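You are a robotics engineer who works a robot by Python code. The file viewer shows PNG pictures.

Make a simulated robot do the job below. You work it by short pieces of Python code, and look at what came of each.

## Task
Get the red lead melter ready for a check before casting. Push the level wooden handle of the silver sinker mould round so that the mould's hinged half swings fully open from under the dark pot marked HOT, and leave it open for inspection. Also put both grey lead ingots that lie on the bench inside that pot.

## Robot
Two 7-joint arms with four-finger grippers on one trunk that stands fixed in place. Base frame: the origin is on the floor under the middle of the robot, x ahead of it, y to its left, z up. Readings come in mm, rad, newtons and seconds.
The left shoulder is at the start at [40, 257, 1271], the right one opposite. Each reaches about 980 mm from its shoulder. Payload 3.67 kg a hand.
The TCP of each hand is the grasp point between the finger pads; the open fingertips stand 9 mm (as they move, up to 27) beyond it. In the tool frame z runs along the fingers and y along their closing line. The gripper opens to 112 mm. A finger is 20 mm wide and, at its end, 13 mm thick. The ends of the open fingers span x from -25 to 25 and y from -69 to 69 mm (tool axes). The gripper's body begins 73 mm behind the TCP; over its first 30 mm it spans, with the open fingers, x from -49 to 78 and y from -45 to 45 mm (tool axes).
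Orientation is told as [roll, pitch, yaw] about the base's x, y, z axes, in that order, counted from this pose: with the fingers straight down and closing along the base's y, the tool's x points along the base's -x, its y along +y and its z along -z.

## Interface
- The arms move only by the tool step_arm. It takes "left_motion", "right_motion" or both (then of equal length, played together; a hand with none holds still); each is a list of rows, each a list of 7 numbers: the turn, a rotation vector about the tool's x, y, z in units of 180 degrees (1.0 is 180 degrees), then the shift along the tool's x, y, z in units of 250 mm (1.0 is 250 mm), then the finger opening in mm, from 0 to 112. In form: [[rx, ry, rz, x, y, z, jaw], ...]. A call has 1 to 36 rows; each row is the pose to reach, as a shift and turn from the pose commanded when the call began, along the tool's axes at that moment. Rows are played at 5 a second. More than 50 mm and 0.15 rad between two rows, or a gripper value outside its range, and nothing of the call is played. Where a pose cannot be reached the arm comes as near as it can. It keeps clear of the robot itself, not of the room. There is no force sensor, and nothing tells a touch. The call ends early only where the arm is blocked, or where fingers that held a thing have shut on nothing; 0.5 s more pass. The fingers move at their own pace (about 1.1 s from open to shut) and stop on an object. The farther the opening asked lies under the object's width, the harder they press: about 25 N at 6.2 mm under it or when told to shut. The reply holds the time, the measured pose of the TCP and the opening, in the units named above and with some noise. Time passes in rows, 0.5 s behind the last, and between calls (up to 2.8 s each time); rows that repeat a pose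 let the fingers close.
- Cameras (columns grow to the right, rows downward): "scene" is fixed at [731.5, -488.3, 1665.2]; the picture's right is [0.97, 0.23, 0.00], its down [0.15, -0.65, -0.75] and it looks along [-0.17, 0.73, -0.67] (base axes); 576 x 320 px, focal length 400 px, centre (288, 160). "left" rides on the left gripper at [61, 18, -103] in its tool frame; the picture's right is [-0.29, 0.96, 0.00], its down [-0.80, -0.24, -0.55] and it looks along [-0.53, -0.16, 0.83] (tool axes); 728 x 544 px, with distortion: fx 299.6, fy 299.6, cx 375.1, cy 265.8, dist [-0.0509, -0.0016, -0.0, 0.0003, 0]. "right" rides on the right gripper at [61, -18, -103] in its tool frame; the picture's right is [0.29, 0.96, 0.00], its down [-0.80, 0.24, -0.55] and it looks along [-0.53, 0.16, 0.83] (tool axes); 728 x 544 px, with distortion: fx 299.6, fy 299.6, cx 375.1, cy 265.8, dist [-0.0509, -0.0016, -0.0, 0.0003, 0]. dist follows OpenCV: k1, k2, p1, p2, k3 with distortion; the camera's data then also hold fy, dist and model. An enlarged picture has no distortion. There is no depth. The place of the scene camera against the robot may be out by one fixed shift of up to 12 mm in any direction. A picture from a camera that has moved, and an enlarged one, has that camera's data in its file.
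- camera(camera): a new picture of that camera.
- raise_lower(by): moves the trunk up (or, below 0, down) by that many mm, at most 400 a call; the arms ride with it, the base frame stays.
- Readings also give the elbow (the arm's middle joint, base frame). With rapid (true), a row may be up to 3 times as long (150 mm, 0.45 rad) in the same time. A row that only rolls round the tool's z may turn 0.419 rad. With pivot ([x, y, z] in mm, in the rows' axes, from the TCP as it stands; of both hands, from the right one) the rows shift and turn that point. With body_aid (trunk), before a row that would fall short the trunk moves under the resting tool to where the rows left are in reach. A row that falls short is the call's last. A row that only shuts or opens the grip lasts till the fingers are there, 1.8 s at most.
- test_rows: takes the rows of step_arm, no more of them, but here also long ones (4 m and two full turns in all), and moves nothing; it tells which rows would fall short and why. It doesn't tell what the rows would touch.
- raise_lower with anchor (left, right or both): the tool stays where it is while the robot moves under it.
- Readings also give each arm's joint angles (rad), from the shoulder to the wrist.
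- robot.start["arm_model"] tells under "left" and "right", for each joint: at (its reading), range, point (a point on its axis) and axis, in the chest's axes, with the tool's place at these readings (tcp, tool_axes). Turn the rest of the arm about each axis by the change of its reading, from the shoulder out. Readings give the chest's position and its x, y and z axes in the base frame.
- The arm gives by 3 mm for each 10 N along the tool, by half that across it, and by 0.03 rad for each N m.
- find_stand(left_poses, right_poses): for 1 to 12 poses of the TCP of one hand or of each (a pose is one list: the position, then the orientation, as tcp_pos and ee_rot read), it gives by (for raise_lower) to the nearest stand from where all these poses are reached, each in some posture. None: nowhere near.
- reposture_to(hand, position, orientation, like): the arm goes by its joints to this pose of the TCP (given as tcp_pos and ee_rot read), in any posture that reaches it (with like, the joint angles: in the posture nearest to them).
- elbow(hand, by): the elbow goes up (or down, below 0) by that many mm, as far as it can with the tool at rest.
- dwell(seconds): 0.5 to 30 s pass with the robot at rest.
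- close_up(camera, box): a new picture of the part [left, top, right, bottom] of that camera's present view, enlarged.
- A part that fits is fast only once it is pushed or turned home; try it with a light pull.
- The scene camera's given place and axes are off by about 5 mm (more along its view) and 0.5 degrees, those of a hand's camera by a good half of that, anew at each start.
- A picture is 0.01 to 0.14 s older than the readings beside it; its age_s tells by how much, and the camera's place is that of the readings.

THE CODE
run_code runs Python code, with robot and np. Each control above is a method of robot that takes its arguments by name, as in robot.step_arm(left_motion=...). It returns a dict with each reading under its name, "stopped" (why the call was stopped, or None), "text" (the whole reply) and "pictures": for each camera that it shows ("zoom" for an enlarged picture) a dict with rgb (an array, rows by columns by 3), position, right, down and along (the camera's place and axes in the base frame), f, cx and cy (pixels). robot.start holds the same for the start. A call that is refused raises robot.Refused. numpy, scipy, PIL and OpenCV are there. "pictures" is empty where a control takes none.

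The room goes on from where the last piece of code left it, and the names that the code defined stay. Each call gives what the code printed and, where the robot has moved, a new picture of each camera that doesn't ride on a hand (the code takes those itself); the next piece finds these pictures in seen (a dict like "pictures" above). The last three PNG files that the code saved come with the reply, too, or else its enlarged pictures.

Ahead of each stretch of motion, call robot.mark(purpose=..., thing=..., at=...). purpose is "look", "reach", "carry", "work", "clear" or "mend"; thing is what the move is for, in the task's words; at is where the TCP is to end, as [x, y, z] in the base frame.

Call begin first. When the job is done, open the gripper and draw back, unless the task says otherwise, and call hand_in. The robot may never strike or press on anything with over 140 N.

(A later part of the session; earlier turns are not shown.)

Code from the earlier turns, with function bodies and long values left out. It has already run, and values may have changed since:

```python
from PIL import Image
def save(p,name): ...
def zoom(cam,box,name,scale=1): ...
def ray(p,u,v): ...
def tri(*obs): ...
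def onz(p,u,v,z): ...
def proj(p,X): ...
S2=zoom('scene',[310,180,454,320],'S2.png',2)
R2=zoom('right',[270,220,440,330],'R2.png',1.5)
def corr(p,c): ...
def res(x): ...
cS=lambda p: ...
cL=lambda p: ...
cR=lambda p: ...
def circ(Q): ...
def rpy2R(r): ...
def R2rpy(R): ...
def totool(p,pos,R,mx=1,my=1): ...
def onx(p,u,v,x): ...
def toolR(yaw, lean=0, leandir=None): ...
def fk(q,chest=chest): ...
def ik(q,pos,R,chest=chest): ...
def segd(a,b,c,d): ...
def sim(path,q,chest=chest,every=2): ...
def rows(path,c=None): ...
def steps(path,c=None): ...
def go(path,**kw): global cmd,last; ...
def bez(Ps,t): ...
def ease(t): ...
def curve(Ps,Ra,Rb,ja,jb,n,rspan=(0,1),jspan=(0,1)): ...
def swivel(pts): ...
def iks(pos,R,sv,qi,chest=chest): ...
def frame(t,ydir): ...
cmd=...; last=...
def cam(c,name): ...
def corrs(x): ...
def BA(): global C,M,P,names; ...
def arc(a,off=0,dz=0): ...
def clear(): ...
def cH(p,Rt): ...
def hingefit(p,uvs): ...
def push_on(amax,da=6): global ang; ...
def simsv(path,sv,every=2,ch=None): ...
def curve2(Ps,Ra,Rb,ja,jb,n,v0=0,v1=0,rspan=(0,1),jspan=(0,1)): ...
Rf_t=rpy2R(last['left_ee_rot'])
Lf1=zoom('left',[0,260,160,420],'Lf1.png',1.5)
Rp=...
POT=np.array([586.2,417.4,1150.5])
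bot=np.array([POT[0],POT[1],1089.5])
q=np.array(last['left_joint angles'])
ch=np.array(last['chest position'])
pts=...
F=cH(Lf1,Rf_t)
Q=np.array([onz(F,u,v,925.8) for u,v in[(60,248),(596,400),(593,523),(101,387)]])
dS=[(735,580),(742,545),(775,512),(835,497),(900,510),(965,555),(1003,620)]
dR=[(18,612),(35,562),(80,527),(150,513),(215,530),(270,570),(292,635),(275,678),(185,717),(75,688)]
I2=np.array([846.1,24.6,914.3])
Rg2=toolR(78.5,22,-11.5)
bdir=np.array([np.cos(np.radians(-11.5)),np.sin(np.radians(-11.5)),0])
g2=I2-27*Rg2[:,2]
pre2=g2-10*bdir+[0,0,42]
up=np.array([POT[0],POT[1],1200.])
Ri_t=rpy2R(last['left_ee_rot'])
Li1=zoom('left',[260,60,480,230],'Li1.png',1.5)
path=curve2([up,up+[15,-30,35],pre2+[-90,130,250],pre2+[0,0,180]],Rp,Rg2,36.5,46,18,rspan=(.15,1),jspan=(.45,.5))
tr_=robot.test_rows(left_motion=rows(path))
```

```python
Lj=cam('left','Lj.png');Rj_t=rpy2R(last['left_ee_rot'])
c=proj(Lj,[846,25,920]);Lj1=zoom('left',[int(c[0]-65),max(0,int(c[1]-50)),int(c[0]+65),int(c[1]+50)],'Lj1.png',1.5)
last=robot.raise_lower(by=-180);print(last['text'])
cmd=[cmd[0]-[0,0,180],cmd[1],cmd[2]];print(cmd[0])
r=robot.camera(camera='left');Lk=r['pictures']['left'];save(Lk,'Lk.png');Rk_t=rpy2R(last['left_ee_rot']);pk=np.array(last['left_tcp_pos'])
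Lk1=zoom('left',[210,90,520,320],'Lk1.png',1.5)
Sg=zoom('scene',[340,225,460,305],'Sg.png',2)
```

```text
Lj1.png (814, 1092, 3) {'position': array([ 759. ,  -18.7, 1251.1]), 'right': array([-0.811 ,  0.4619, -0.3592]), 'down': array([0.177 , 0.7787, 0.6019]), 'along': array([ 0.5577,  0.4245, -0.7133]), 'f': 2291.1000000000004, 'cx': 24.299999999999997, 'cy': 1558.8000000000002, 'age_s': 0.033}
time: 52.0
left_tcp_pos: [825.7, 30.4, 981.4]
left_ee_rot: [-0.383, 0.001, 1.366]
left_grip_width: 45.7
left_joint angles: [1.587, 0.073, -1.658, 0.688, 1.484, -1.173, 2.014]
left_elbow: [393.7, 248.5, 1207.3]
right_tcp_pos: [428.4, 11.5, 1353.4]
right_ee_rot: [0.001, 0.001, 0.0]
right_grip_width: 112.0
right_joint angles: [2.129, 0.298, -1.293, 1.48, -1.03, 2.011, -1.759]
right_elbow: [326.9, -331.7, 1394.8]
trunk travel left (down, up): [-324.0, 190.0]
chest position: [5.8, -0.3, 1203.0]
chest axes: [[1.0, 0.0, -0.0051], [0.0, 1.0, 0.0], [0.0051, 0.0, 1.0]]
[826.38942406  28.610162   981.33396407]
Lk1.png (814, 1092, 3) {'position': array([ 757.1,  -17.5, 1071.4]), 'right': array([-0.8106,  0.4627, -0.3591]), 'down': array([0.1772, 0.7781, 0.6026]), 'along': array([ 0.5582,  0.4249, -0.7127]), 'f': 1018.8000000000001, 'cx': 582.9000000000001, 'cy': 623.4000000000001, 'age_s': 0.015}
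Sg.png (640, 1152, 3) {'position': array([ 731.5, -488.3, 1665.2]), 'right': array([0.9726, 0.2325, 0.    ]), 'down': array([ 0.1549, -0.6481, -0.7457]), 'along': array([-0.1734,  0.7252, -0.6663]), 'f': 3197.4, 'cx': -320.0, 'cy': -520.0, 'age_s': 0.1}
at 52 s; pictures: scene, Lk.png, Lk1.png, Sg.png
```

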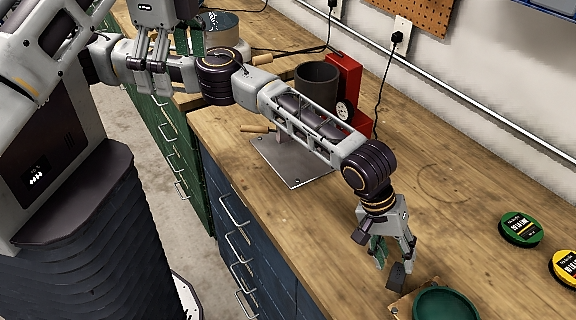

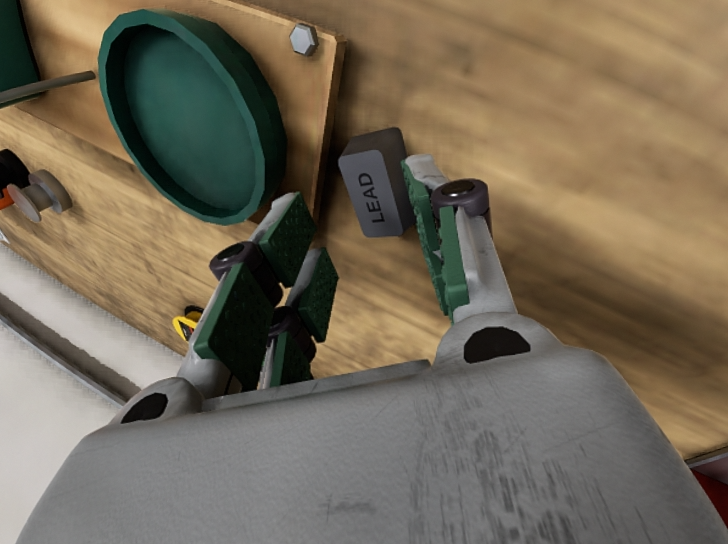

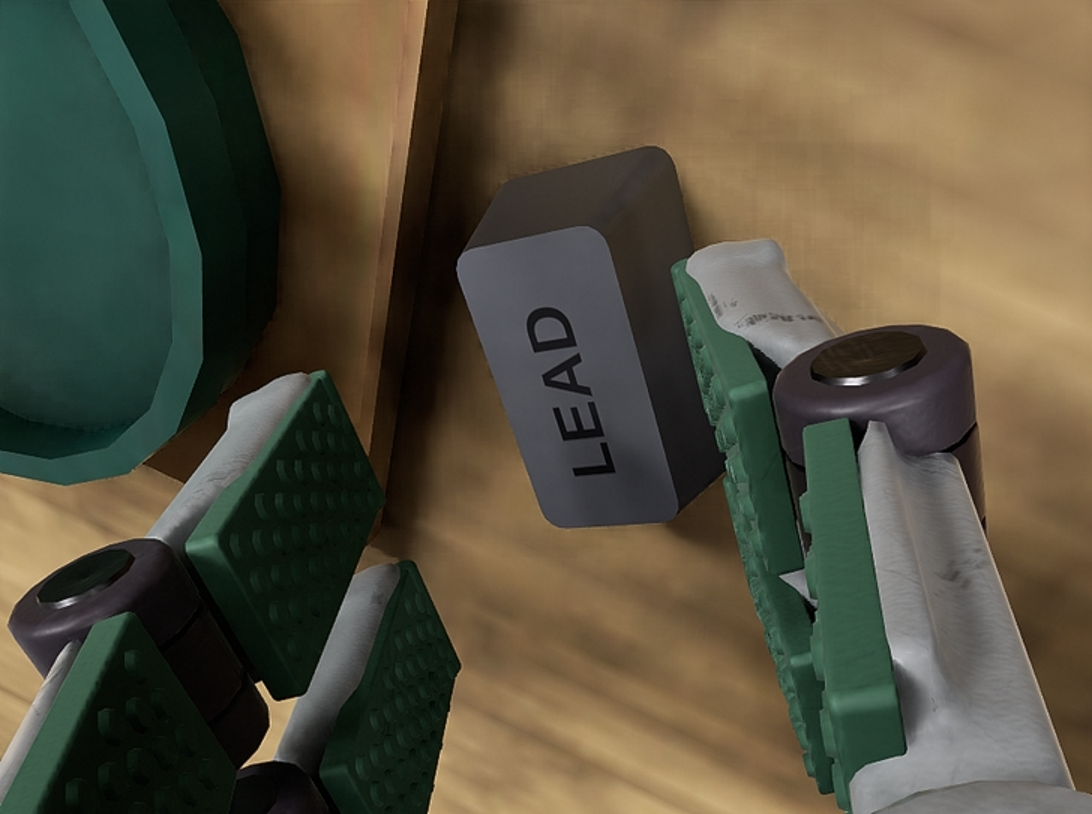

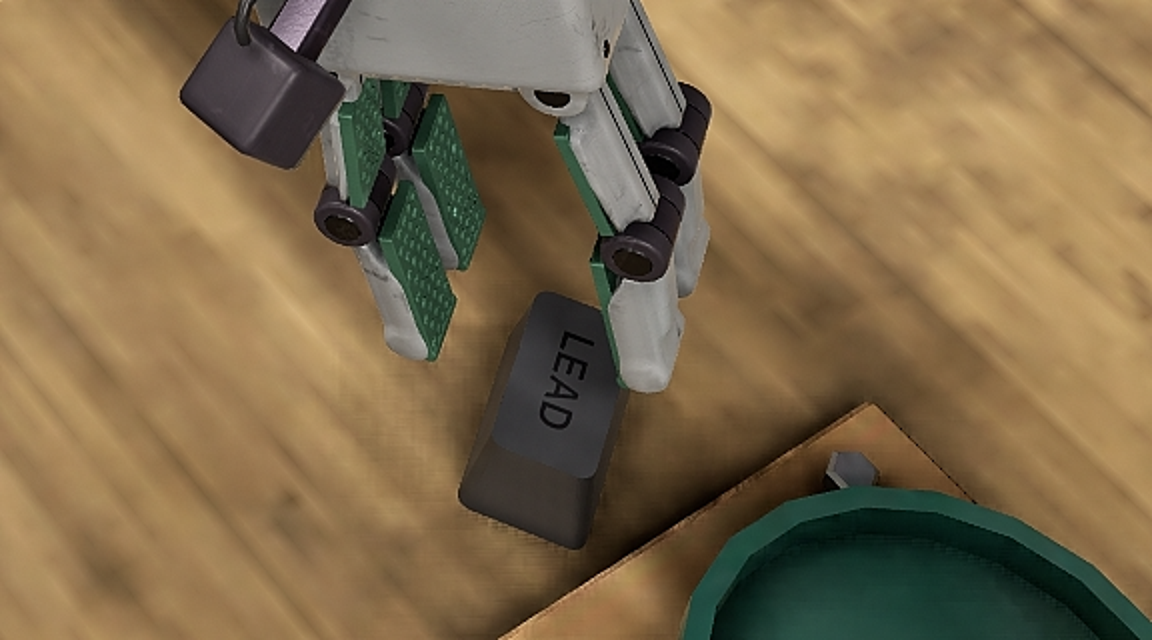

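```python
K=cH(Lk1,Rk_t);SG=cS(Sg);adir=np.array([-bdir[1],bdir[0],0])
def baz(X):d=np.array(X)-[I2[0],I2[1],0];return np.round([d@bdir,d@adir,d[2]],1)
for n,a,b in[('near tip',(675,264),(435,359)),('far tip',(324,372),(620,385)),('near kn',(868,356),(341,227)),('far kn',(86,574),(634,261)),('near outer tip',(773,241),(389,349)),
  ('top far -',(451,253),(593,482)),('top near -',(602,219),(490,443)),('top near +',(683,522),(541,289)),('bot near -',(662,148),(460,500)),('bot far -',(500,187),(582,547)),('text',(572,397),(565,381))]:
    X,e=tri((K,*a),(SG,*b));print(n,baz(X),e,'tool',(Rk_t.T@(X-pk)).round(1))
print(baz(pk),baz(cmd[0]),baz(g2))
print(robot.test_rows(left_motion=rows([(g2+[0,0,20],Rg2,46),(g2,Rg2,46),(g2-[0,0,3],Rg2,46),(g2+3*bdir-[0,0,3],Rg2,46),(g2+6*bdir-[0,0,3],Rg2,46),(g2+10*bdir-[0,0,3],Rg2,46)]))['text'])
```

```text
near tip [-33.1 -22.1 946. ] [0.4, 0.4] tool [23.8 24.2 28.4]
far tip [ 11.3 -22.6 964.9] [0.0, 0.0] tool [ 24.1 -24.   27.5]
near kn [-63.6 -22.9 986.2] [0.3, 0.3] tool [ 24.7  37.5 -20.3]
far kn [   4.7  -24.  1015.4] [0.2, 0.2] tool [ 25.6 -36.8 -21.8]
near outer tip [-44.7 -21.4 942. ] [0.4, 0.4] tool [23.1 36.5 27.8]
top far - [ 12.9 -24.2 923. ] [0.3, 0.3] tool [25.6 -9.8 67. ]
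top near - [-14.  -23.9 922.2] [0.5, 0.5] tool [25.4 15.4 57.6]
top near + [-12.9  30.6 920. ] [0.3, 0.3] tool [-29.1  15.4  60. ]
bot near - [-16.9 -27.3 897.7] [0.4, 0.4] tool [28.8 27.2 79.3]
bot far - [ 15.3 -27.2 897.1] [0.9, 0.9] tool [28.6 -2.4 91.9]
text [ -0.3   3.  922.6] [0.1, 0.1] tool [-1.5  2.6 62.3]
[-21.1   1.6 981.4] [-20.1   0.  981.3] [-10.1   0.  939.3]
every row is in reach
at 52 s; pictures: scene
```

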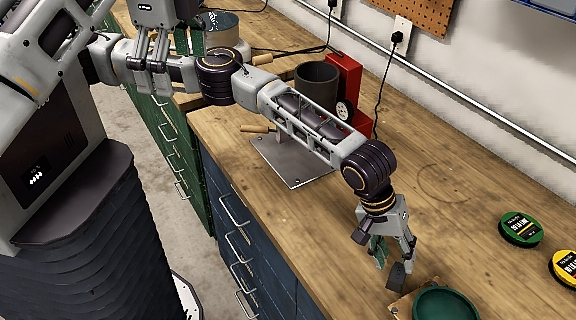

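```python
# tip centre wanted, in commanded coordinates
tip_now=cmd[0]+28*Rg2[:,2];print(baz(tip_now))
for beta in(18,18.5,19,19.5,20):
    R=toolR(78.5,beta,-11.5);tipc=tip_now+9.0*bdir+1.2*adir-[0,0,46]
    print(beta,robot.test_rows(left_motion=rows([(tipc-28*R[:,2]+[0,0,20],R,40),(tipc-28*R[:,2],R,40)]))['text'][:140])
```

```text
[ -9.6   0.  955.4]
18 left hand would fall short: row 1, 2 (row 1: the arm is stretched; short by 5.0 mm and 0.017 rad; no clear posture reaches the last pose fro
18.5 left hand would fall short: row 2 (row 2: the arm is stretched; short by 16.0 mm and 0.0 rad; no clear posture reaches the last pose from he
19 left hand would fall short: row 2 (row 2: the arm is stretched; short by 10.0 mm and 0.0 rad; the last pose is in reach with the trunk moved
19.5 every row is in reach
20 every row is in reach
at 52 s; pictures: scene
```

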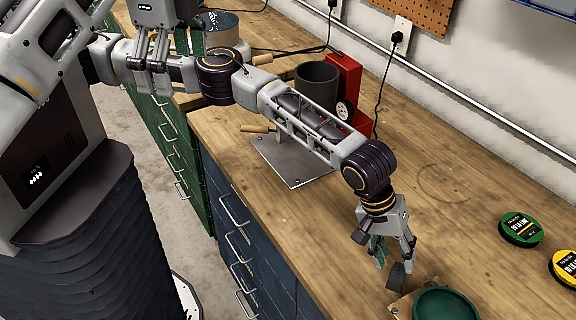

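```python
Rg2b=toolR(78.5,20.5,-11.5);g2b=tip_now+10.2*bdir+1.2*adir-[0,0,45.3]-28*Rg2b[:,2]
path=curve2([cmd[0],g2b+[0,0,28],g2b+[0,0,18],g2b],Rg2,Rg2b,41,41,7,rspan=(0,.7));print(steps(path))
print(robot.test_rows(left_motion=rows(path))['text'])
robot.mark(purpose='reach',thing='second grey lead ingot',at=[float(x) for x in g2b.round()])
go(path);clear()
Rl_t=rpy2R(last['left_ee_rot']);pl_=np.array(last['left_tcp_pos'])
Ll1=zoom('left',[210,90,520,320],'Ll1.png',1.5)
Sh=zoom('scene',[340,225,460,305],'Sh.png',2)
```

```text
(np.float64(10.0), 0.008)
every row is in reach
t 54.0 stopped None tcp [838.9, 27.8, 935.4] err [ 1.6  0.2 -0.9] rot err [-0.003  0.001  0.002] jaw 40.5 elbow [388.8, 188.5, 1177.8] chest z 1202.9
   q [ 1.504 -0.101 -1.625  0.353  1.494 -1.145  1.854] swivel 2 lever: upper 212 fore 212 hand 483
Ll1.png (814, 1092, 3) {'position': array([ 774.3,  -22.6, 1027. ]), 'right': array([-0.8237,  0.4581, -0.3341]), 'down': array([0.188 , 0.7765, 0.6013]), 'along': array([ 0.5349,  0.4325, -0.7258]), 'f': 1018.8000000000001, 'cx': 582.9000000000001, 'cy': 623.4000000000001, 'age_s': 0.017}
Sh.png (640, 1152, 3) {'position': array([ 731.5, -488.3, 1665.2]), 'right': array([0.9726, 0.2325, 0.    ]), 'down': array([ 0.1549, -0.6481, -0.7457]), 'along': array([-0.1734,  0.7252, -0.6663]), 'f': 3197.4, 'cx': -320.0, 'cy': -520.0, 'age_s': 0.102}
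at 54 s; pictures: scene, Ll1.png, Sh.png
```

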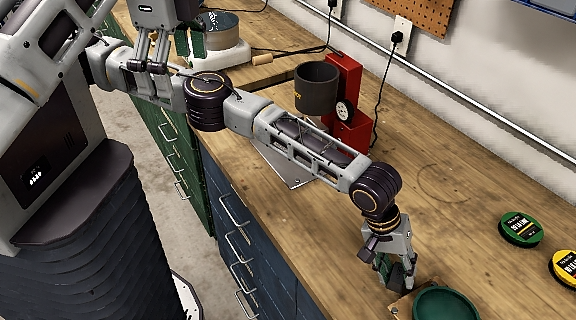

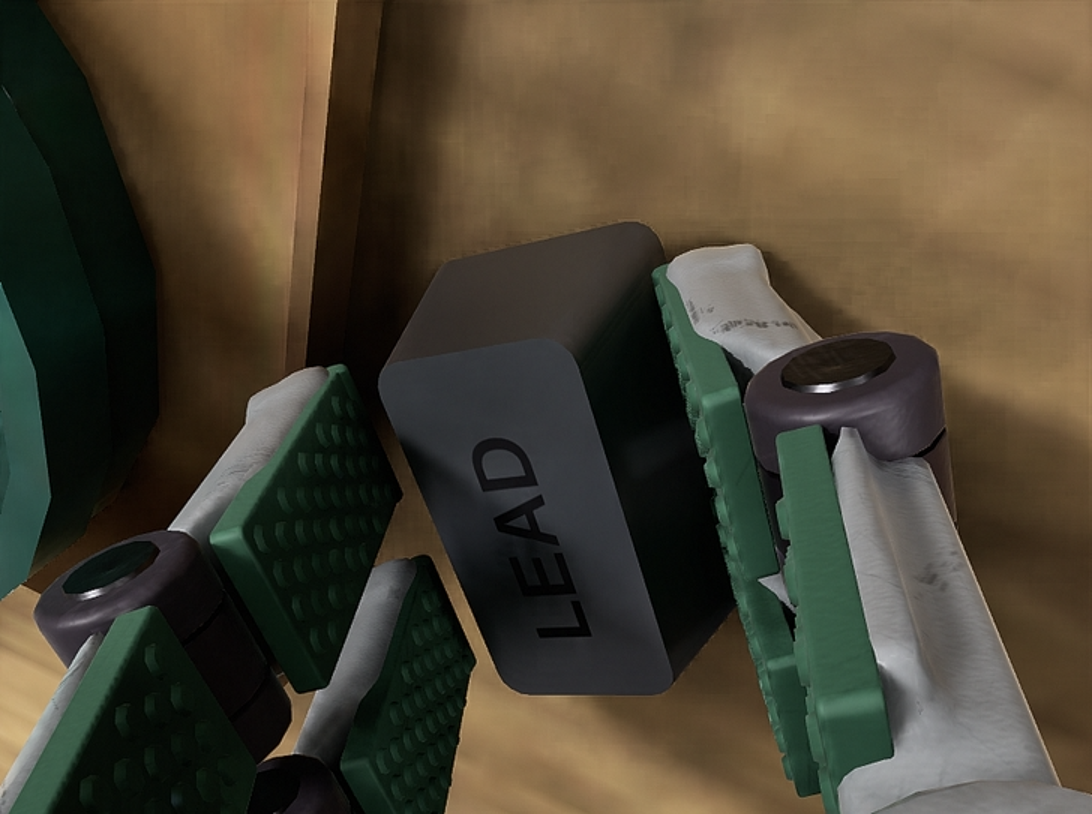

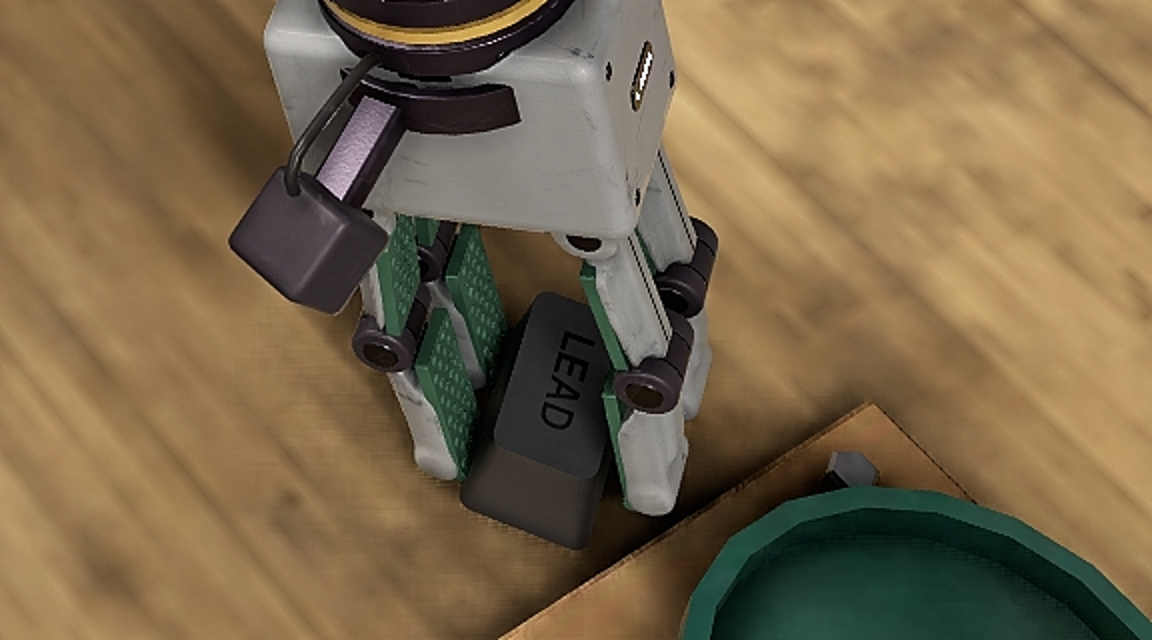

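```python
go([(g2b,Rg2b,16.)])
Lm1=zoom('left',[210,90,520,320],'Lm1.png',1.5)
if 24<last['left_grip_width']<37:
    robot.mark(purpose='carry',thing='second grey lead ingot',at=[float(POT[0]),float(POT[1]),1126.])
    l2=g2b-12*bdir+[0,0,22]
    go(curve2([g2b,g2b-3*bdir+[0,0,12],l2],Rg2b,Rg2b,16,16,4))
Rn_t=rpy2R(last['left_ee_rot']);pn=np.array(last['left_tcp_pos'])
Ln1=zoom('left',[210,90,520,320],'Ln1.png',1.5)
Si=zoom('scene',[340,225,460,305],'Si.png',2)
```

```text
t 54.7 stopped None tcp [839.0, 29.0, 937.3] err [1.7 1.4 1. ] rot err [-0.002  0.005  0.003] jaw 33.1 elbow [386.4, 186.9, 1180.4] chest z 1203.0
Lm1.png (814, 1092, 3) {'position': array([ 774.4,  -19.8, 1029. ]), 'right': array([-0.8252,  0.4586, -0.3297]), 'down': array([0.1904, 0.7754, 0.6021]), 'along': array([ 0.5317,  0.4342, -0.7272]), 'f': 1018.8000000000001, 'cx': 582.9000000000001, 'cy': 623.4000000000001, 'age_s': 0.034}
t 55.9 stopped None tcp [826.4, 31.6, 958.5] err [0.9 1.6 0.2] rot err [-0.002  0.005  0.003] jaw 30.2 elbow [388.5, 238.8, 1193.4] chest z 1201.5
Ln1.png (814, 1092, 3) {'position': array([ 762.9,  -18.4, 1050.5]), 'right': array([-0.825 ,  0.4588, -0.3299]), 'down': array([0.1907, 0.7756, 0.6017]), 'along': array([ 0.5319,  0.4335, -0.7275]), 'f': 1018.8000000000001, 'cx': 582.9000000000001, 'cy': 623.4000000000001, 'age_s': 0.035}
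Si.png (640, 1152, 3) {'position': array([ 731.5, -488.3, 1665.2]), 'right': array([0.9726, 0.2325, 0.    ]), 'down': array([ 0.1549, -0.6481, -0.7457]), 'along': array([-0.1734,  0.7252, -0.6663]), 'f': 3197.4, 'cx': -320.0, 'cy': -520.0, 'age_s': 0.087}
at 56 s; pictures: scene, Lm1.png, Ln1.png, Si.png
```

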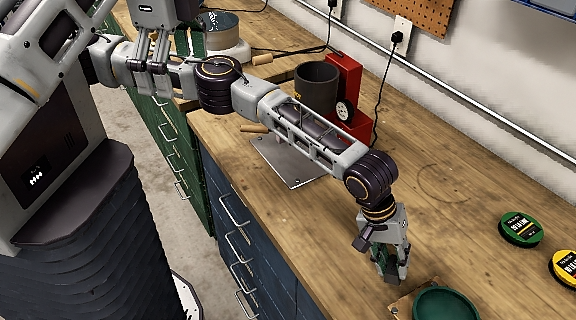

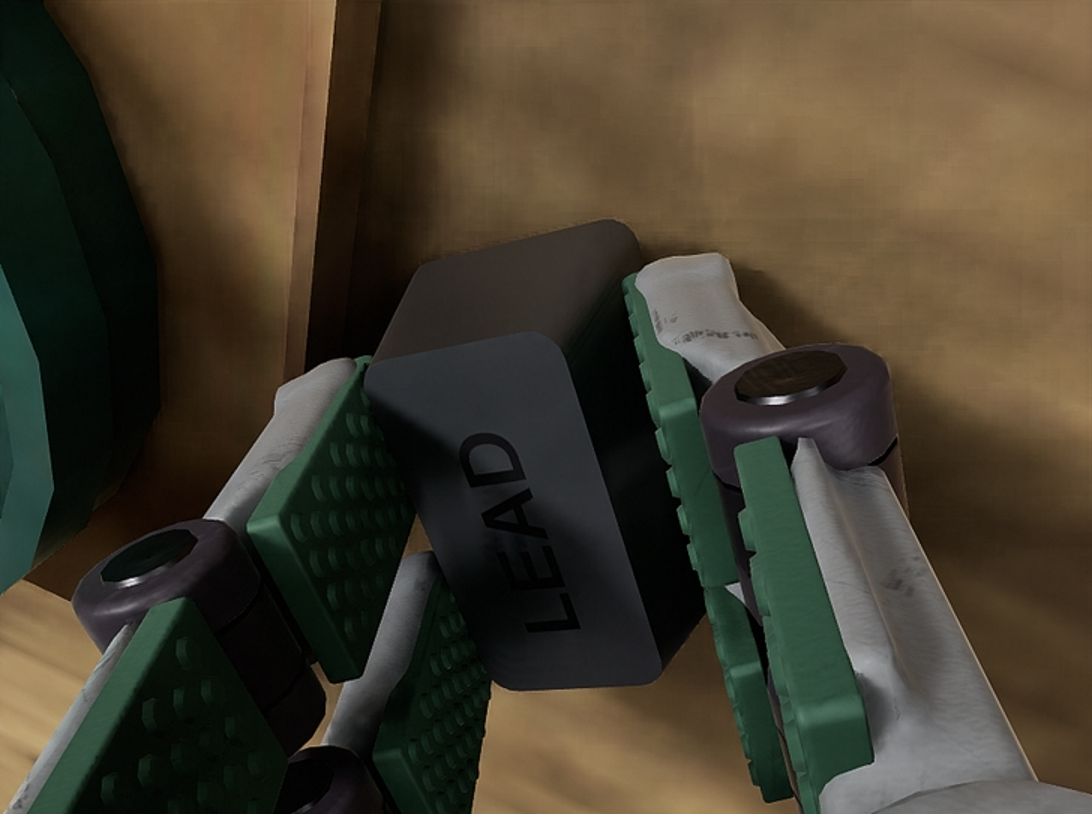

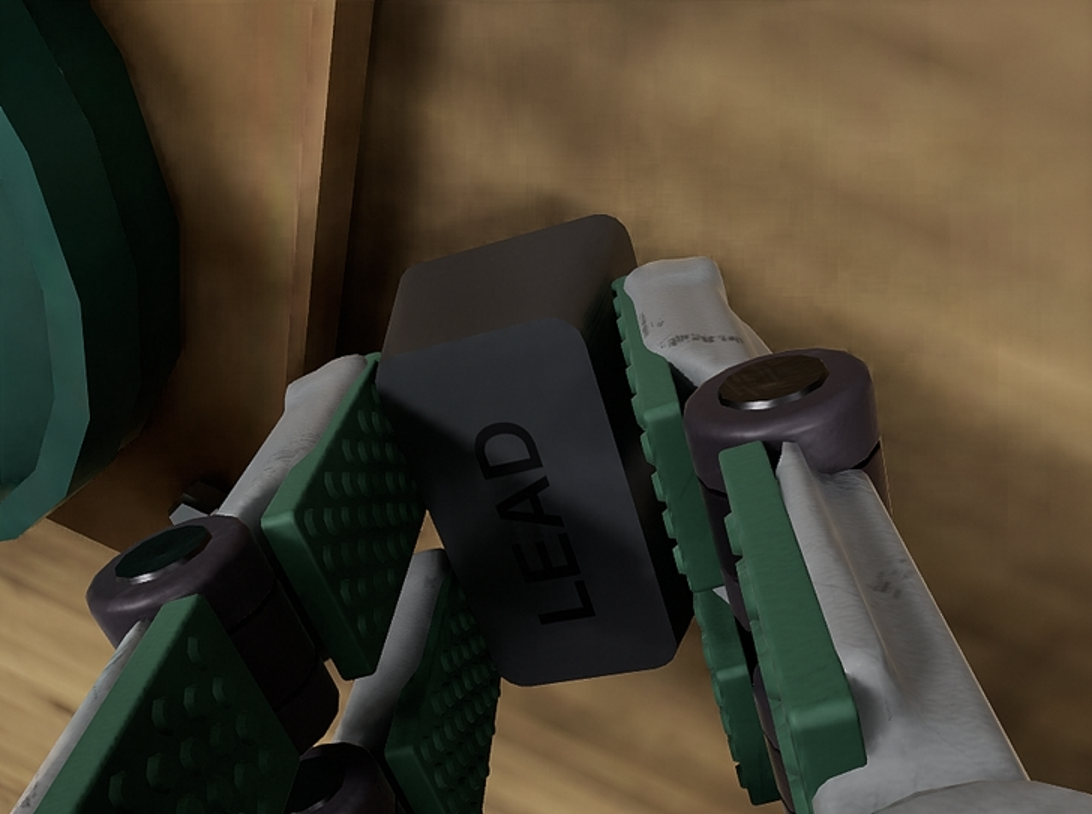

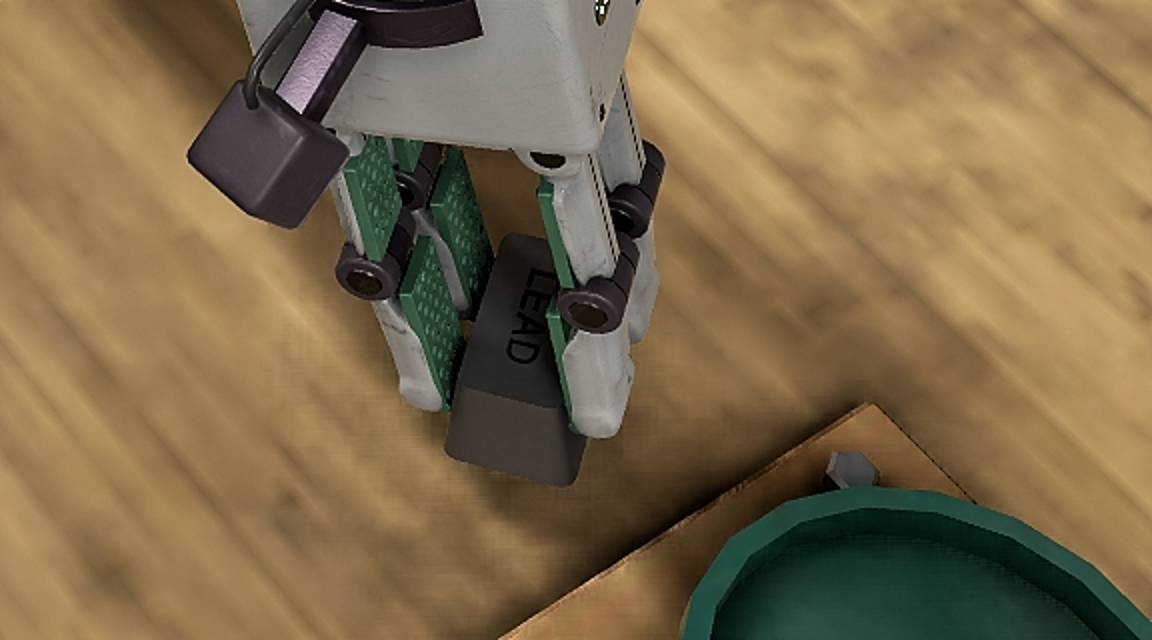

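```python
K=cH(Ln1,Rn_t);SG=cS(Si)
for n,a,b in[('near tip',(614,281),(447,412)),('far tip',(380,353),(572,430)),('near kn',(773,381),(364,283)),('far kn',(163,553),(588,314)),
  ('top far -',(373,364),(560,410)),('top near -',(576,308),(454,383)),('top near +',(680,665),(504,230)),('bot near -',(616,214),(446,455)),('bot far -',(404,271),(573,484))]:
    X,e=tri((K,*a),(SG,*b));print(n,e,'tool',(Rn_t.T@(X-pn)).round(1))
I=cH(Li1,Ri_t);print('ing1 in pot',onz(I,551,556,1081.5),onz(I,521,727,1081.5),onz(I,673,681,1081.5))
```

```text
near tip [0.7, 0.7] tool [25.9 15.2 26.2]
far tip [0.2, 0.2] tool [ 25.7 -16.9  26. ]
near kn [0.3, 0.3] tool [ 27.1  27.5 -22.3]
far kn [0.2, 0.2] tool [ 27.3 -29.2 -23. ]
top far - [0.2, 0.2] tool [ 27.1 -15.7  16.8]
top near - [0.2, 0.2] tool [27.9 10.5 11.7]
top near + [0.4, 0.4] tool [-23.   10.   10.4]
bot near - [0.2, 0.2] tool [30.7 16.9 38.6]
bot far - [0.7, 0.7] tool [ 30.2 -14.7  43.5]
ing1 in pot [ 585.9  418.1 1081.5] [ 615.6  423.1 1081.5] [ 598.7  444.7 1081.5]
at 56 s; pictures: none, as the robot has not moved
```

```python
robot.mark(purpose='carry',thing='second grey lead ingot',at=[float(POT[0]),float(POT[1]),1126.])
last=robot.raise_lower(by=170);print(last['left_tcp_pos'],last['left_grip_width'],last['stopped'])
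cmd=[cmd[0]+[0,0,170],cmd[1],cmd[2]];print(cmd[0])
Rq=toolR(125);top2=np.array([586.2,417.6,1213.])
path=curve2([cmd[0],cmd[0]+[-70,70,110],top2+[35,-60,60],top2],cmd[1],Rq,16,16,21,rspan=(0,.9));print(steps(path))
simsv(path,2,3)
tr_=robot.test_rows(left_motion=rows(path+[(top2-[0,0,90],Rq,16)]));print(tr_['text'])
if 'every row' in tr_['text'] and last['left_grip_width']>28.5:
    go(path);clear()
Ro_t=rpy2R(last['left_ee_rot']);po=np.array(last['left_tcp_pos'])
Lo1=zoom('left',[210,90,520,320],'Lo1.png',1.5)
Sj=zoom('scene',[260,20,380,100],'Sj.png',2)
```

```text
[826.1, 31.6, 1127.2] 30.2 None
[ 825.53426405   30.00873015 1128.29963744]
(np.float64(34.9), 0.07)
0 [ 824.   32. 1131.] 16 q [ 1.54  0.04 -1.62  0.61  1.45 -1.18  1.98] lever up 249 fore 249 hand 499 pot axis hand 436 fore 324 
3 [ 803.   56. 1159.] 16 q [ 1.58  0.17 -1.61  0.81  1.45 -1.27  2.13] lever up 236 fore 236 hand 480 pot axis hand 414 fore 312 
6 [ 762.  114. 1197.] 16 q [ 1.64  0.37 -1.6   1.07  1.48 -1.4   2.34] lever up 234 fore 234 hand 425 pot axis hand 354 fore 305 
9 [ 712.  195. 1227.] 16 q [ 1.7   0.6  -1.6   1.3   1.55 -1.52  2.51] lever up 257 fore 249 hand 336 pot axis hand 267 fore 307 
12 [ 661.  284. 1241.] 16 q [ 1.76  0.82 -1.63  1.45  1.63 -1.6   2.62] lever up 296 fore 265 hand 241 pot axis hand 178 fore 310 
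15 [ 618.  361. 1238.] 16 q [ 1.8   1.01 -1.69  1.54  1.68 -1.64  2.66] lever up 332 fore 271 hand 157 pot axis hand 108 fore 305 
18 [ 591.  409. 1220.] 16 q [ 1.81  1.12 -1.72  1.59  1.68 -1.63  2.64] lever up 352 fore 262 hand 101 pot axis hand 70 fore 290 
20 [ 586.  418. 1213.] 16 q [ 1.8   1.15 -1.73  1.6   1.67 -1.62  2.63] lever up 356 fore 257 hand 89 pot axis hand 63 fore 283 
every row is in reach
t 63.8 stopped None tcp [586.2, 418.9, 1215.1] err [0.  1.3 2.1] rot err [-0.004 -0.001 -0.003] jaw 30.2 elbow [208.2, 563.4, 1401.5] chest z 1371.6
   q [ 1.765  1.155 -1.656  1.62   1.651 -1.653  2.644] swivel -0 lever: upper 354 fore 260 hand 92
Lo1.png (814, 1092, 3) {'position': array([ 606. ,  357.3, 1318.6]), 'right': array([-0.9503, -0.3114,  0.0005]), 'down': array([-0.2593,  0.7923,  0.5523]), 'along': array([-0.1724,  0.5247, -0.8336]), 'f': 1018.8000000000001, 'cx': 582.9000000000001, 'cy': 623.4000000000001, 'age_s': 0.036}
Sj.png (640, 1152, 3) {'position': array([ 731.5, -488.3, 1665.2]), 'right': array([0.9726, 0.2325, 0.    ]), 'down': array([ 0.1549, -0.6481, -0.7457]), 'along': array([-0.1734,  0.7252, -0.6663]), 'f': 3197.4, 'cx': 320.0, 'cy': 1120.0, 'age_s': 0.054}
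at 64 s; pictures: scene, Lo1.png, Sj.png
```

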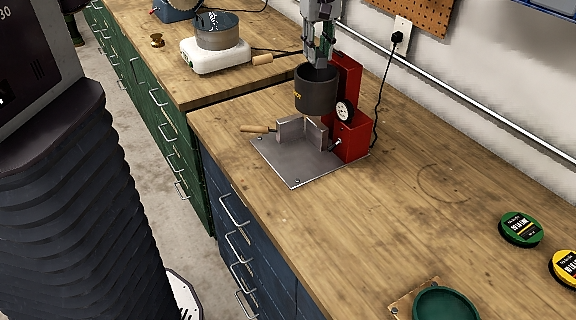

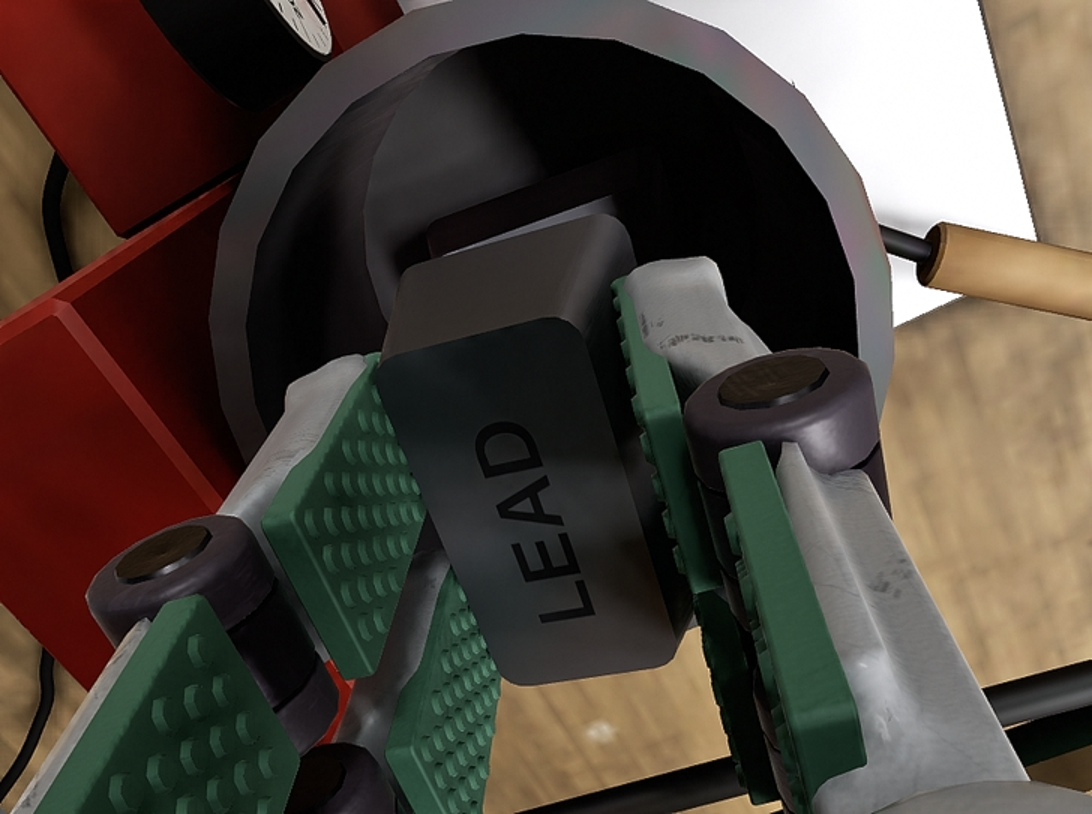

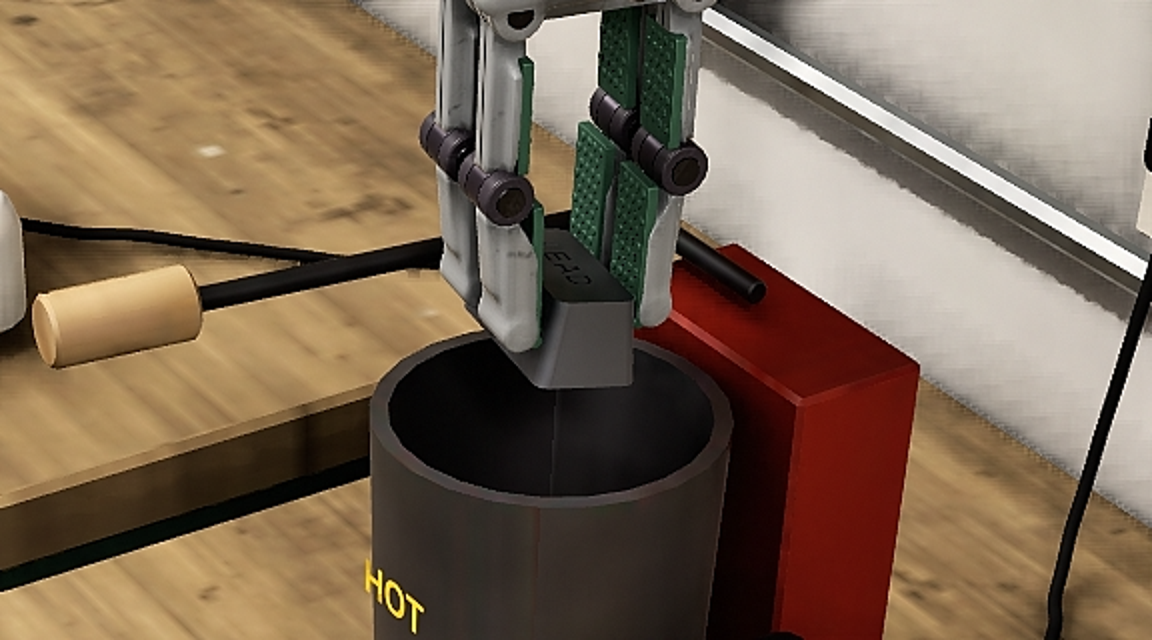

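```python
G=cH(Lo1,Ro_t)
rim=[(258,414),(245,329),(257,245),(295,168),(352,103),(436,57),(523,34),(616,40),(703,72),(774,128),(826,201),(854,283)]
cc=circ(np.array([onz(G,u,v,1150.5) for u,v in rim]));print(cc,po)
d=np.r_[cc[:2]-po[:2],0]+0.8*Ro_t[:,1];d[2]=0;print(d)
if np.linalg.norm(d)<4:
    bot2=top2+0.7*d;bot2[2]=1125.
    path=curve2([cmd[0],bot2+[0,0,70],bot2+[0,0,50],bot2],Rq,Rq,16,16,9)
    go(path);clear()
    if not last['stopped'] and np.linalg.norm(np.array(last['left_tcp_pos'])-bot2)<6:
        robot.mark(purpose='clear',thing='second grey lead ingot',at=[float(bot2[0]),float(bot2[1]),1205.])
        go([(bot2,Rq,37.)])
Lp1=zoom('left',[150,90,580,400],'Lp1.png',1.5)
Image.fromarray((255*(Lp1['rgb']/255.)**0.55).astype(np.uint8)).save('Lp1.png')
```

```text
[587.7 416.8  51.9] [ 586.2  418.9 1215.1]
[ 0.84345705 -2.55710918  0.        ]
t 66.1 stopped None tcp [586.4, 416.7, 1126.0] err [-0.4  0.9  1. ] rot err [-0.004 -0.001 -0.003] jaw 30.2 elbow [211.1, 566.6, 1385.0] chest z 1374.5
   q [ 1.649  1.159 -1.723  1.63   1.595 -1.484  2.648] swivel 4 lever: upper 345 fore 187 hand 79
t 66.8 stopped None tcp [586.2, 416.4, 1126.2] err [-0.6  0.6  1.2] rot err [-0.004 -0.001 -0.003] jaw 36.9 elbow [211.1, 566.6, 1385.0] chest z 1374.0
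Lp1.png (814, 1092, 3) {'position': array([ 605.5,  357.1, 1230.6]), 'right': array([-0.9501, -0.3118,  0.0007]), 'down': array([-0.2601,  0.7939,  0.5497]), 'along': array([-0.1719,  0.5221, -0.8354]), 'f': 722.55, 'cx': 574.05, 'cy': 461.70000000000005, 'age_s': 0.045}
at 67 s; pictures: scene, Lp1.png
```

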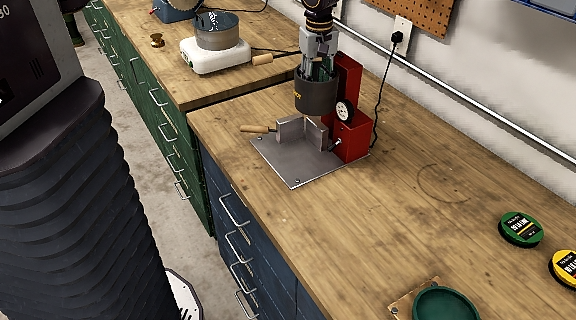

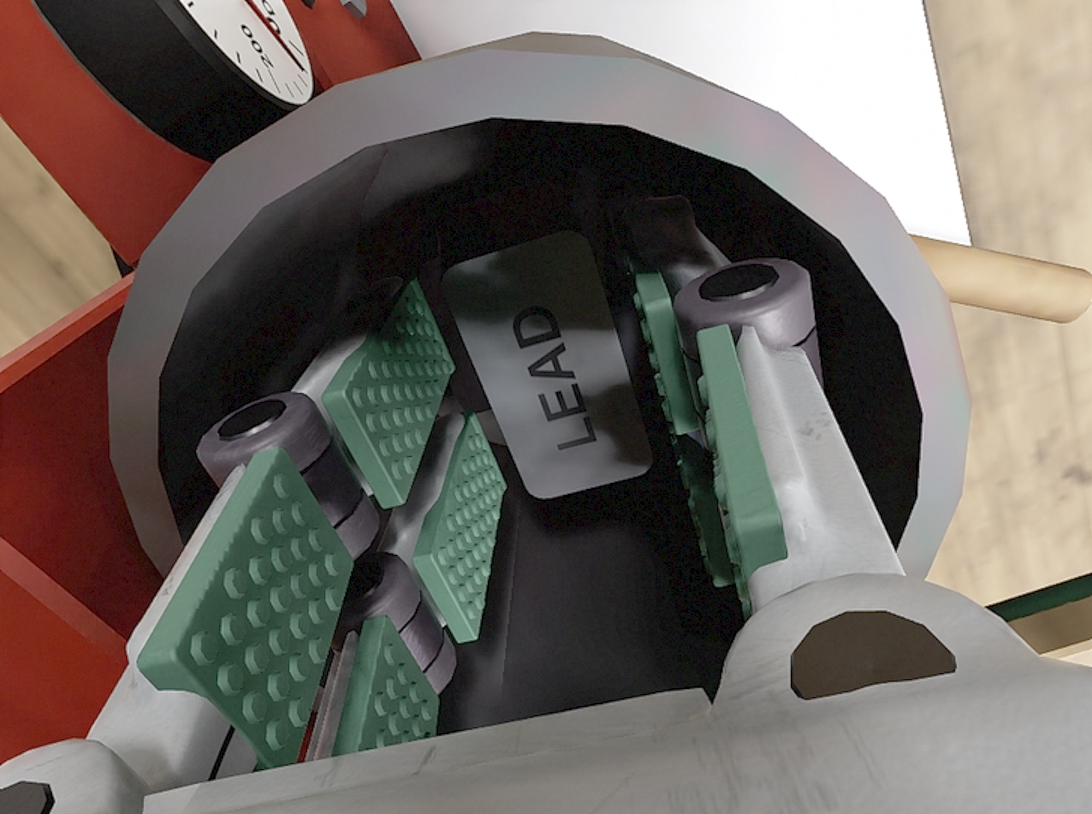

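```python
fin=np.array([570.,392.,1315.])
path=curve2([bot2,bot2+[0,0,70],bot2+[0,0,120],bot2+[0,0,140],bot2+[0,0,160],fin],Rq,Rq,37,37,13)
path=[(p,R,float(np.interp(p[2],[1205,1300],[37,112]))) for p,R,j in path]
for p,R,j in path:print((p-bot2).round(1),round(j),end=';')
tr_=robot.test_rows(left_motion=rows(path));print(tr_['text'])
robot.mark(purpose='clear',thing='second grey lead ingot',at=[float(x) for x in fin])
if 'every row' in tr_['text']:
    go(path);clear()
Lq=cam('left','Lq.png')
c=proj(Lq,[586,417,1110]);Lq1=zoom('left',[int(c[0]-110),int(c[1]-85),int(c[0]+110),int(c[1]+105)],'Lq1.png',1.5)
Image.fromarray((255*(Lq1['rgb']/255.)**0.6).astype(np.uint8)).save('Lq1.png')
Sk=zoom('scene',[240,105,336,158],'Sk.png',2)
z2=zoom('scene',[240,40,400,200],'z2.png',1)
```

```text
[-0.  -0.   3.3] 37;[-0.  -0.  12.6] 37;[-0.  -0.  26.7] 37;[-0.  -0.  44.6] 37;[-0.  -0.  65.2] 37;[-0.  -0.1 87.5] 43;[ -0.2  -0.3 110.2] 61;[ -0.9  -1.3 132.4] 78;[ -3.2  -4.5 152.6] 94;[ -7.3 -10.4 169. ] 107;[-12.  -17.  180.6] 112;[-15.5 -21.9 187.6] 112;[-16.8 -23.8 190. ] 112;every row is in reach
t 69.8 stopped None tcp [569.9, 395.2, 1317.4] err [-0.1  3.2  2.4] rot err [ 0.003  0.002 -0.002] jaw 111.5 elbow [215.4, 559.0, 1432.8] chest z 1373.7
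   q [ 1.878  1.114 -1.564  1.623  1.719 -1.843  2.71 ] swivel -5 lever: upper 363 fore 327 hand 174
Lq1.png (814, 1092, 3) {'position': array([ 590.3,  332.7, 1422. ]), 'right': array([-0.9502, -0.3116, -0.0013]), 'down': array([-0.2596,  0.7893,  0.5565]), 'along': array([-0.1724,  0.5291, -0.8309]), 'f': 1241.4, 'cx': 642.1500000000001, 'cy': 809.0999999999999, 'age_s': 0.014}
Sk.png (640, 1152, 3) {'position': array([ 731.5, -488.3, 1665.2]), 'right': array([0.9726, 0.2325, 0.    ]), 'down': array([ 0.1549, -0.6481, -0.7457]), 'along': array([-0.1734,  0.7252, -0.6663]), 'f': 4796.0, 'cx': 576.0, 'cy': 662.0, 'age_s': 0.066}
z2.png (320, 576, 3) {'position': array([ 731.5, -488.3, 1665.2]), 'right': array([0.9726, 0.2325, 0.    ]), 'down': array([ 0.1549, -0.6481, -0.7457]), 'along': array([-0.1734,  0.7252, -0.6663]), 'f': 799.3, 'cx': 224.0, 'cy': 240.0, 'age_s': 0.066}
at 70 s; pictures: scene, Lq1.png, Sk.png, z2.png
```

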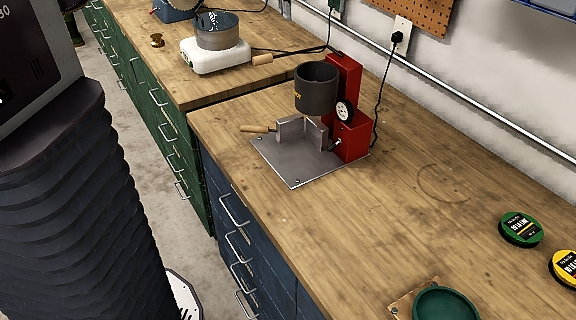

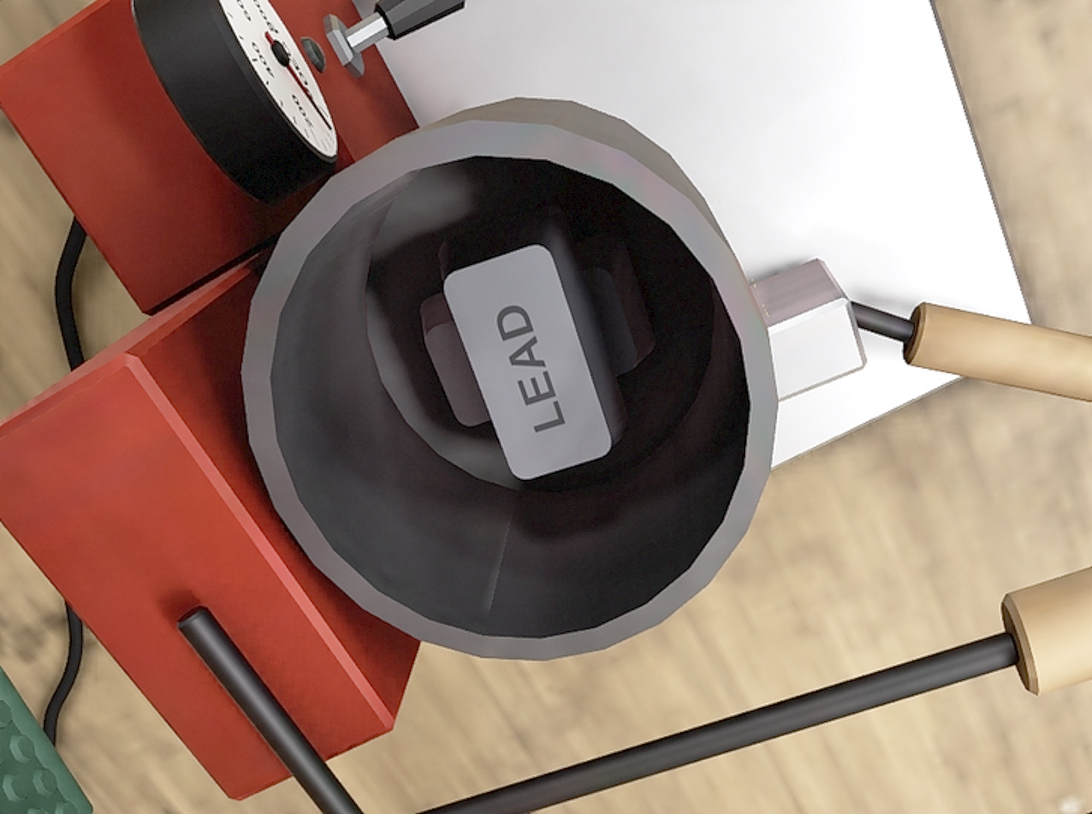

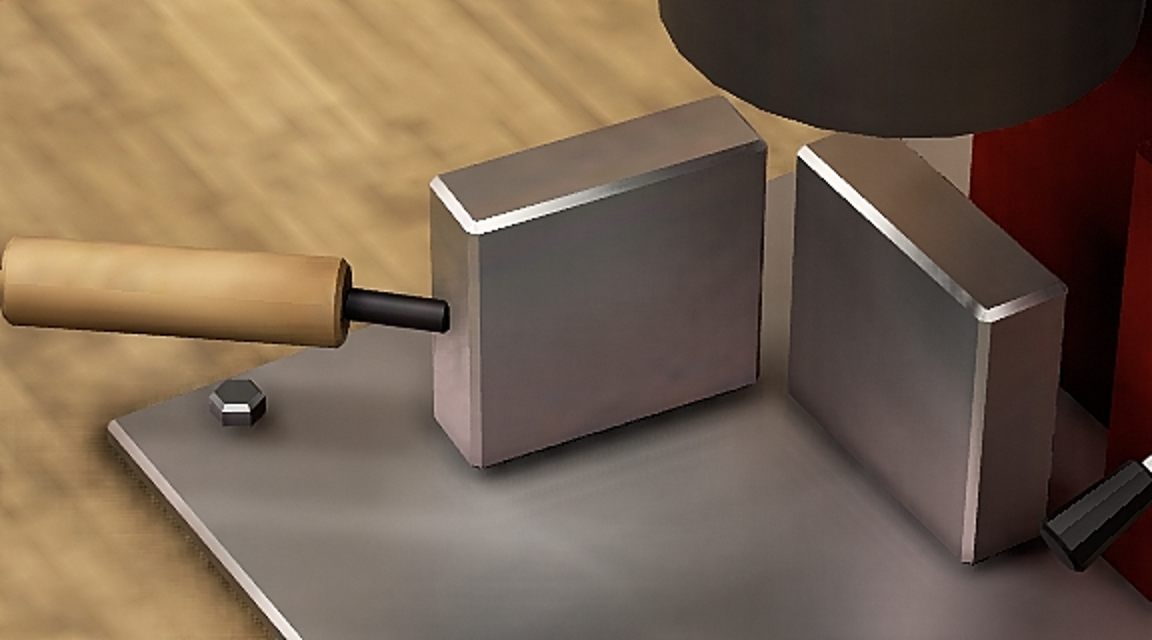

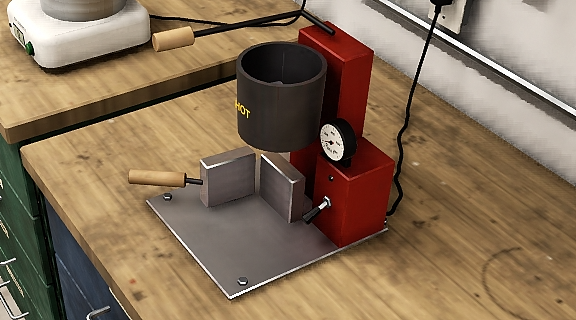

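Request:
hand_in()

```text
Handed in.
```

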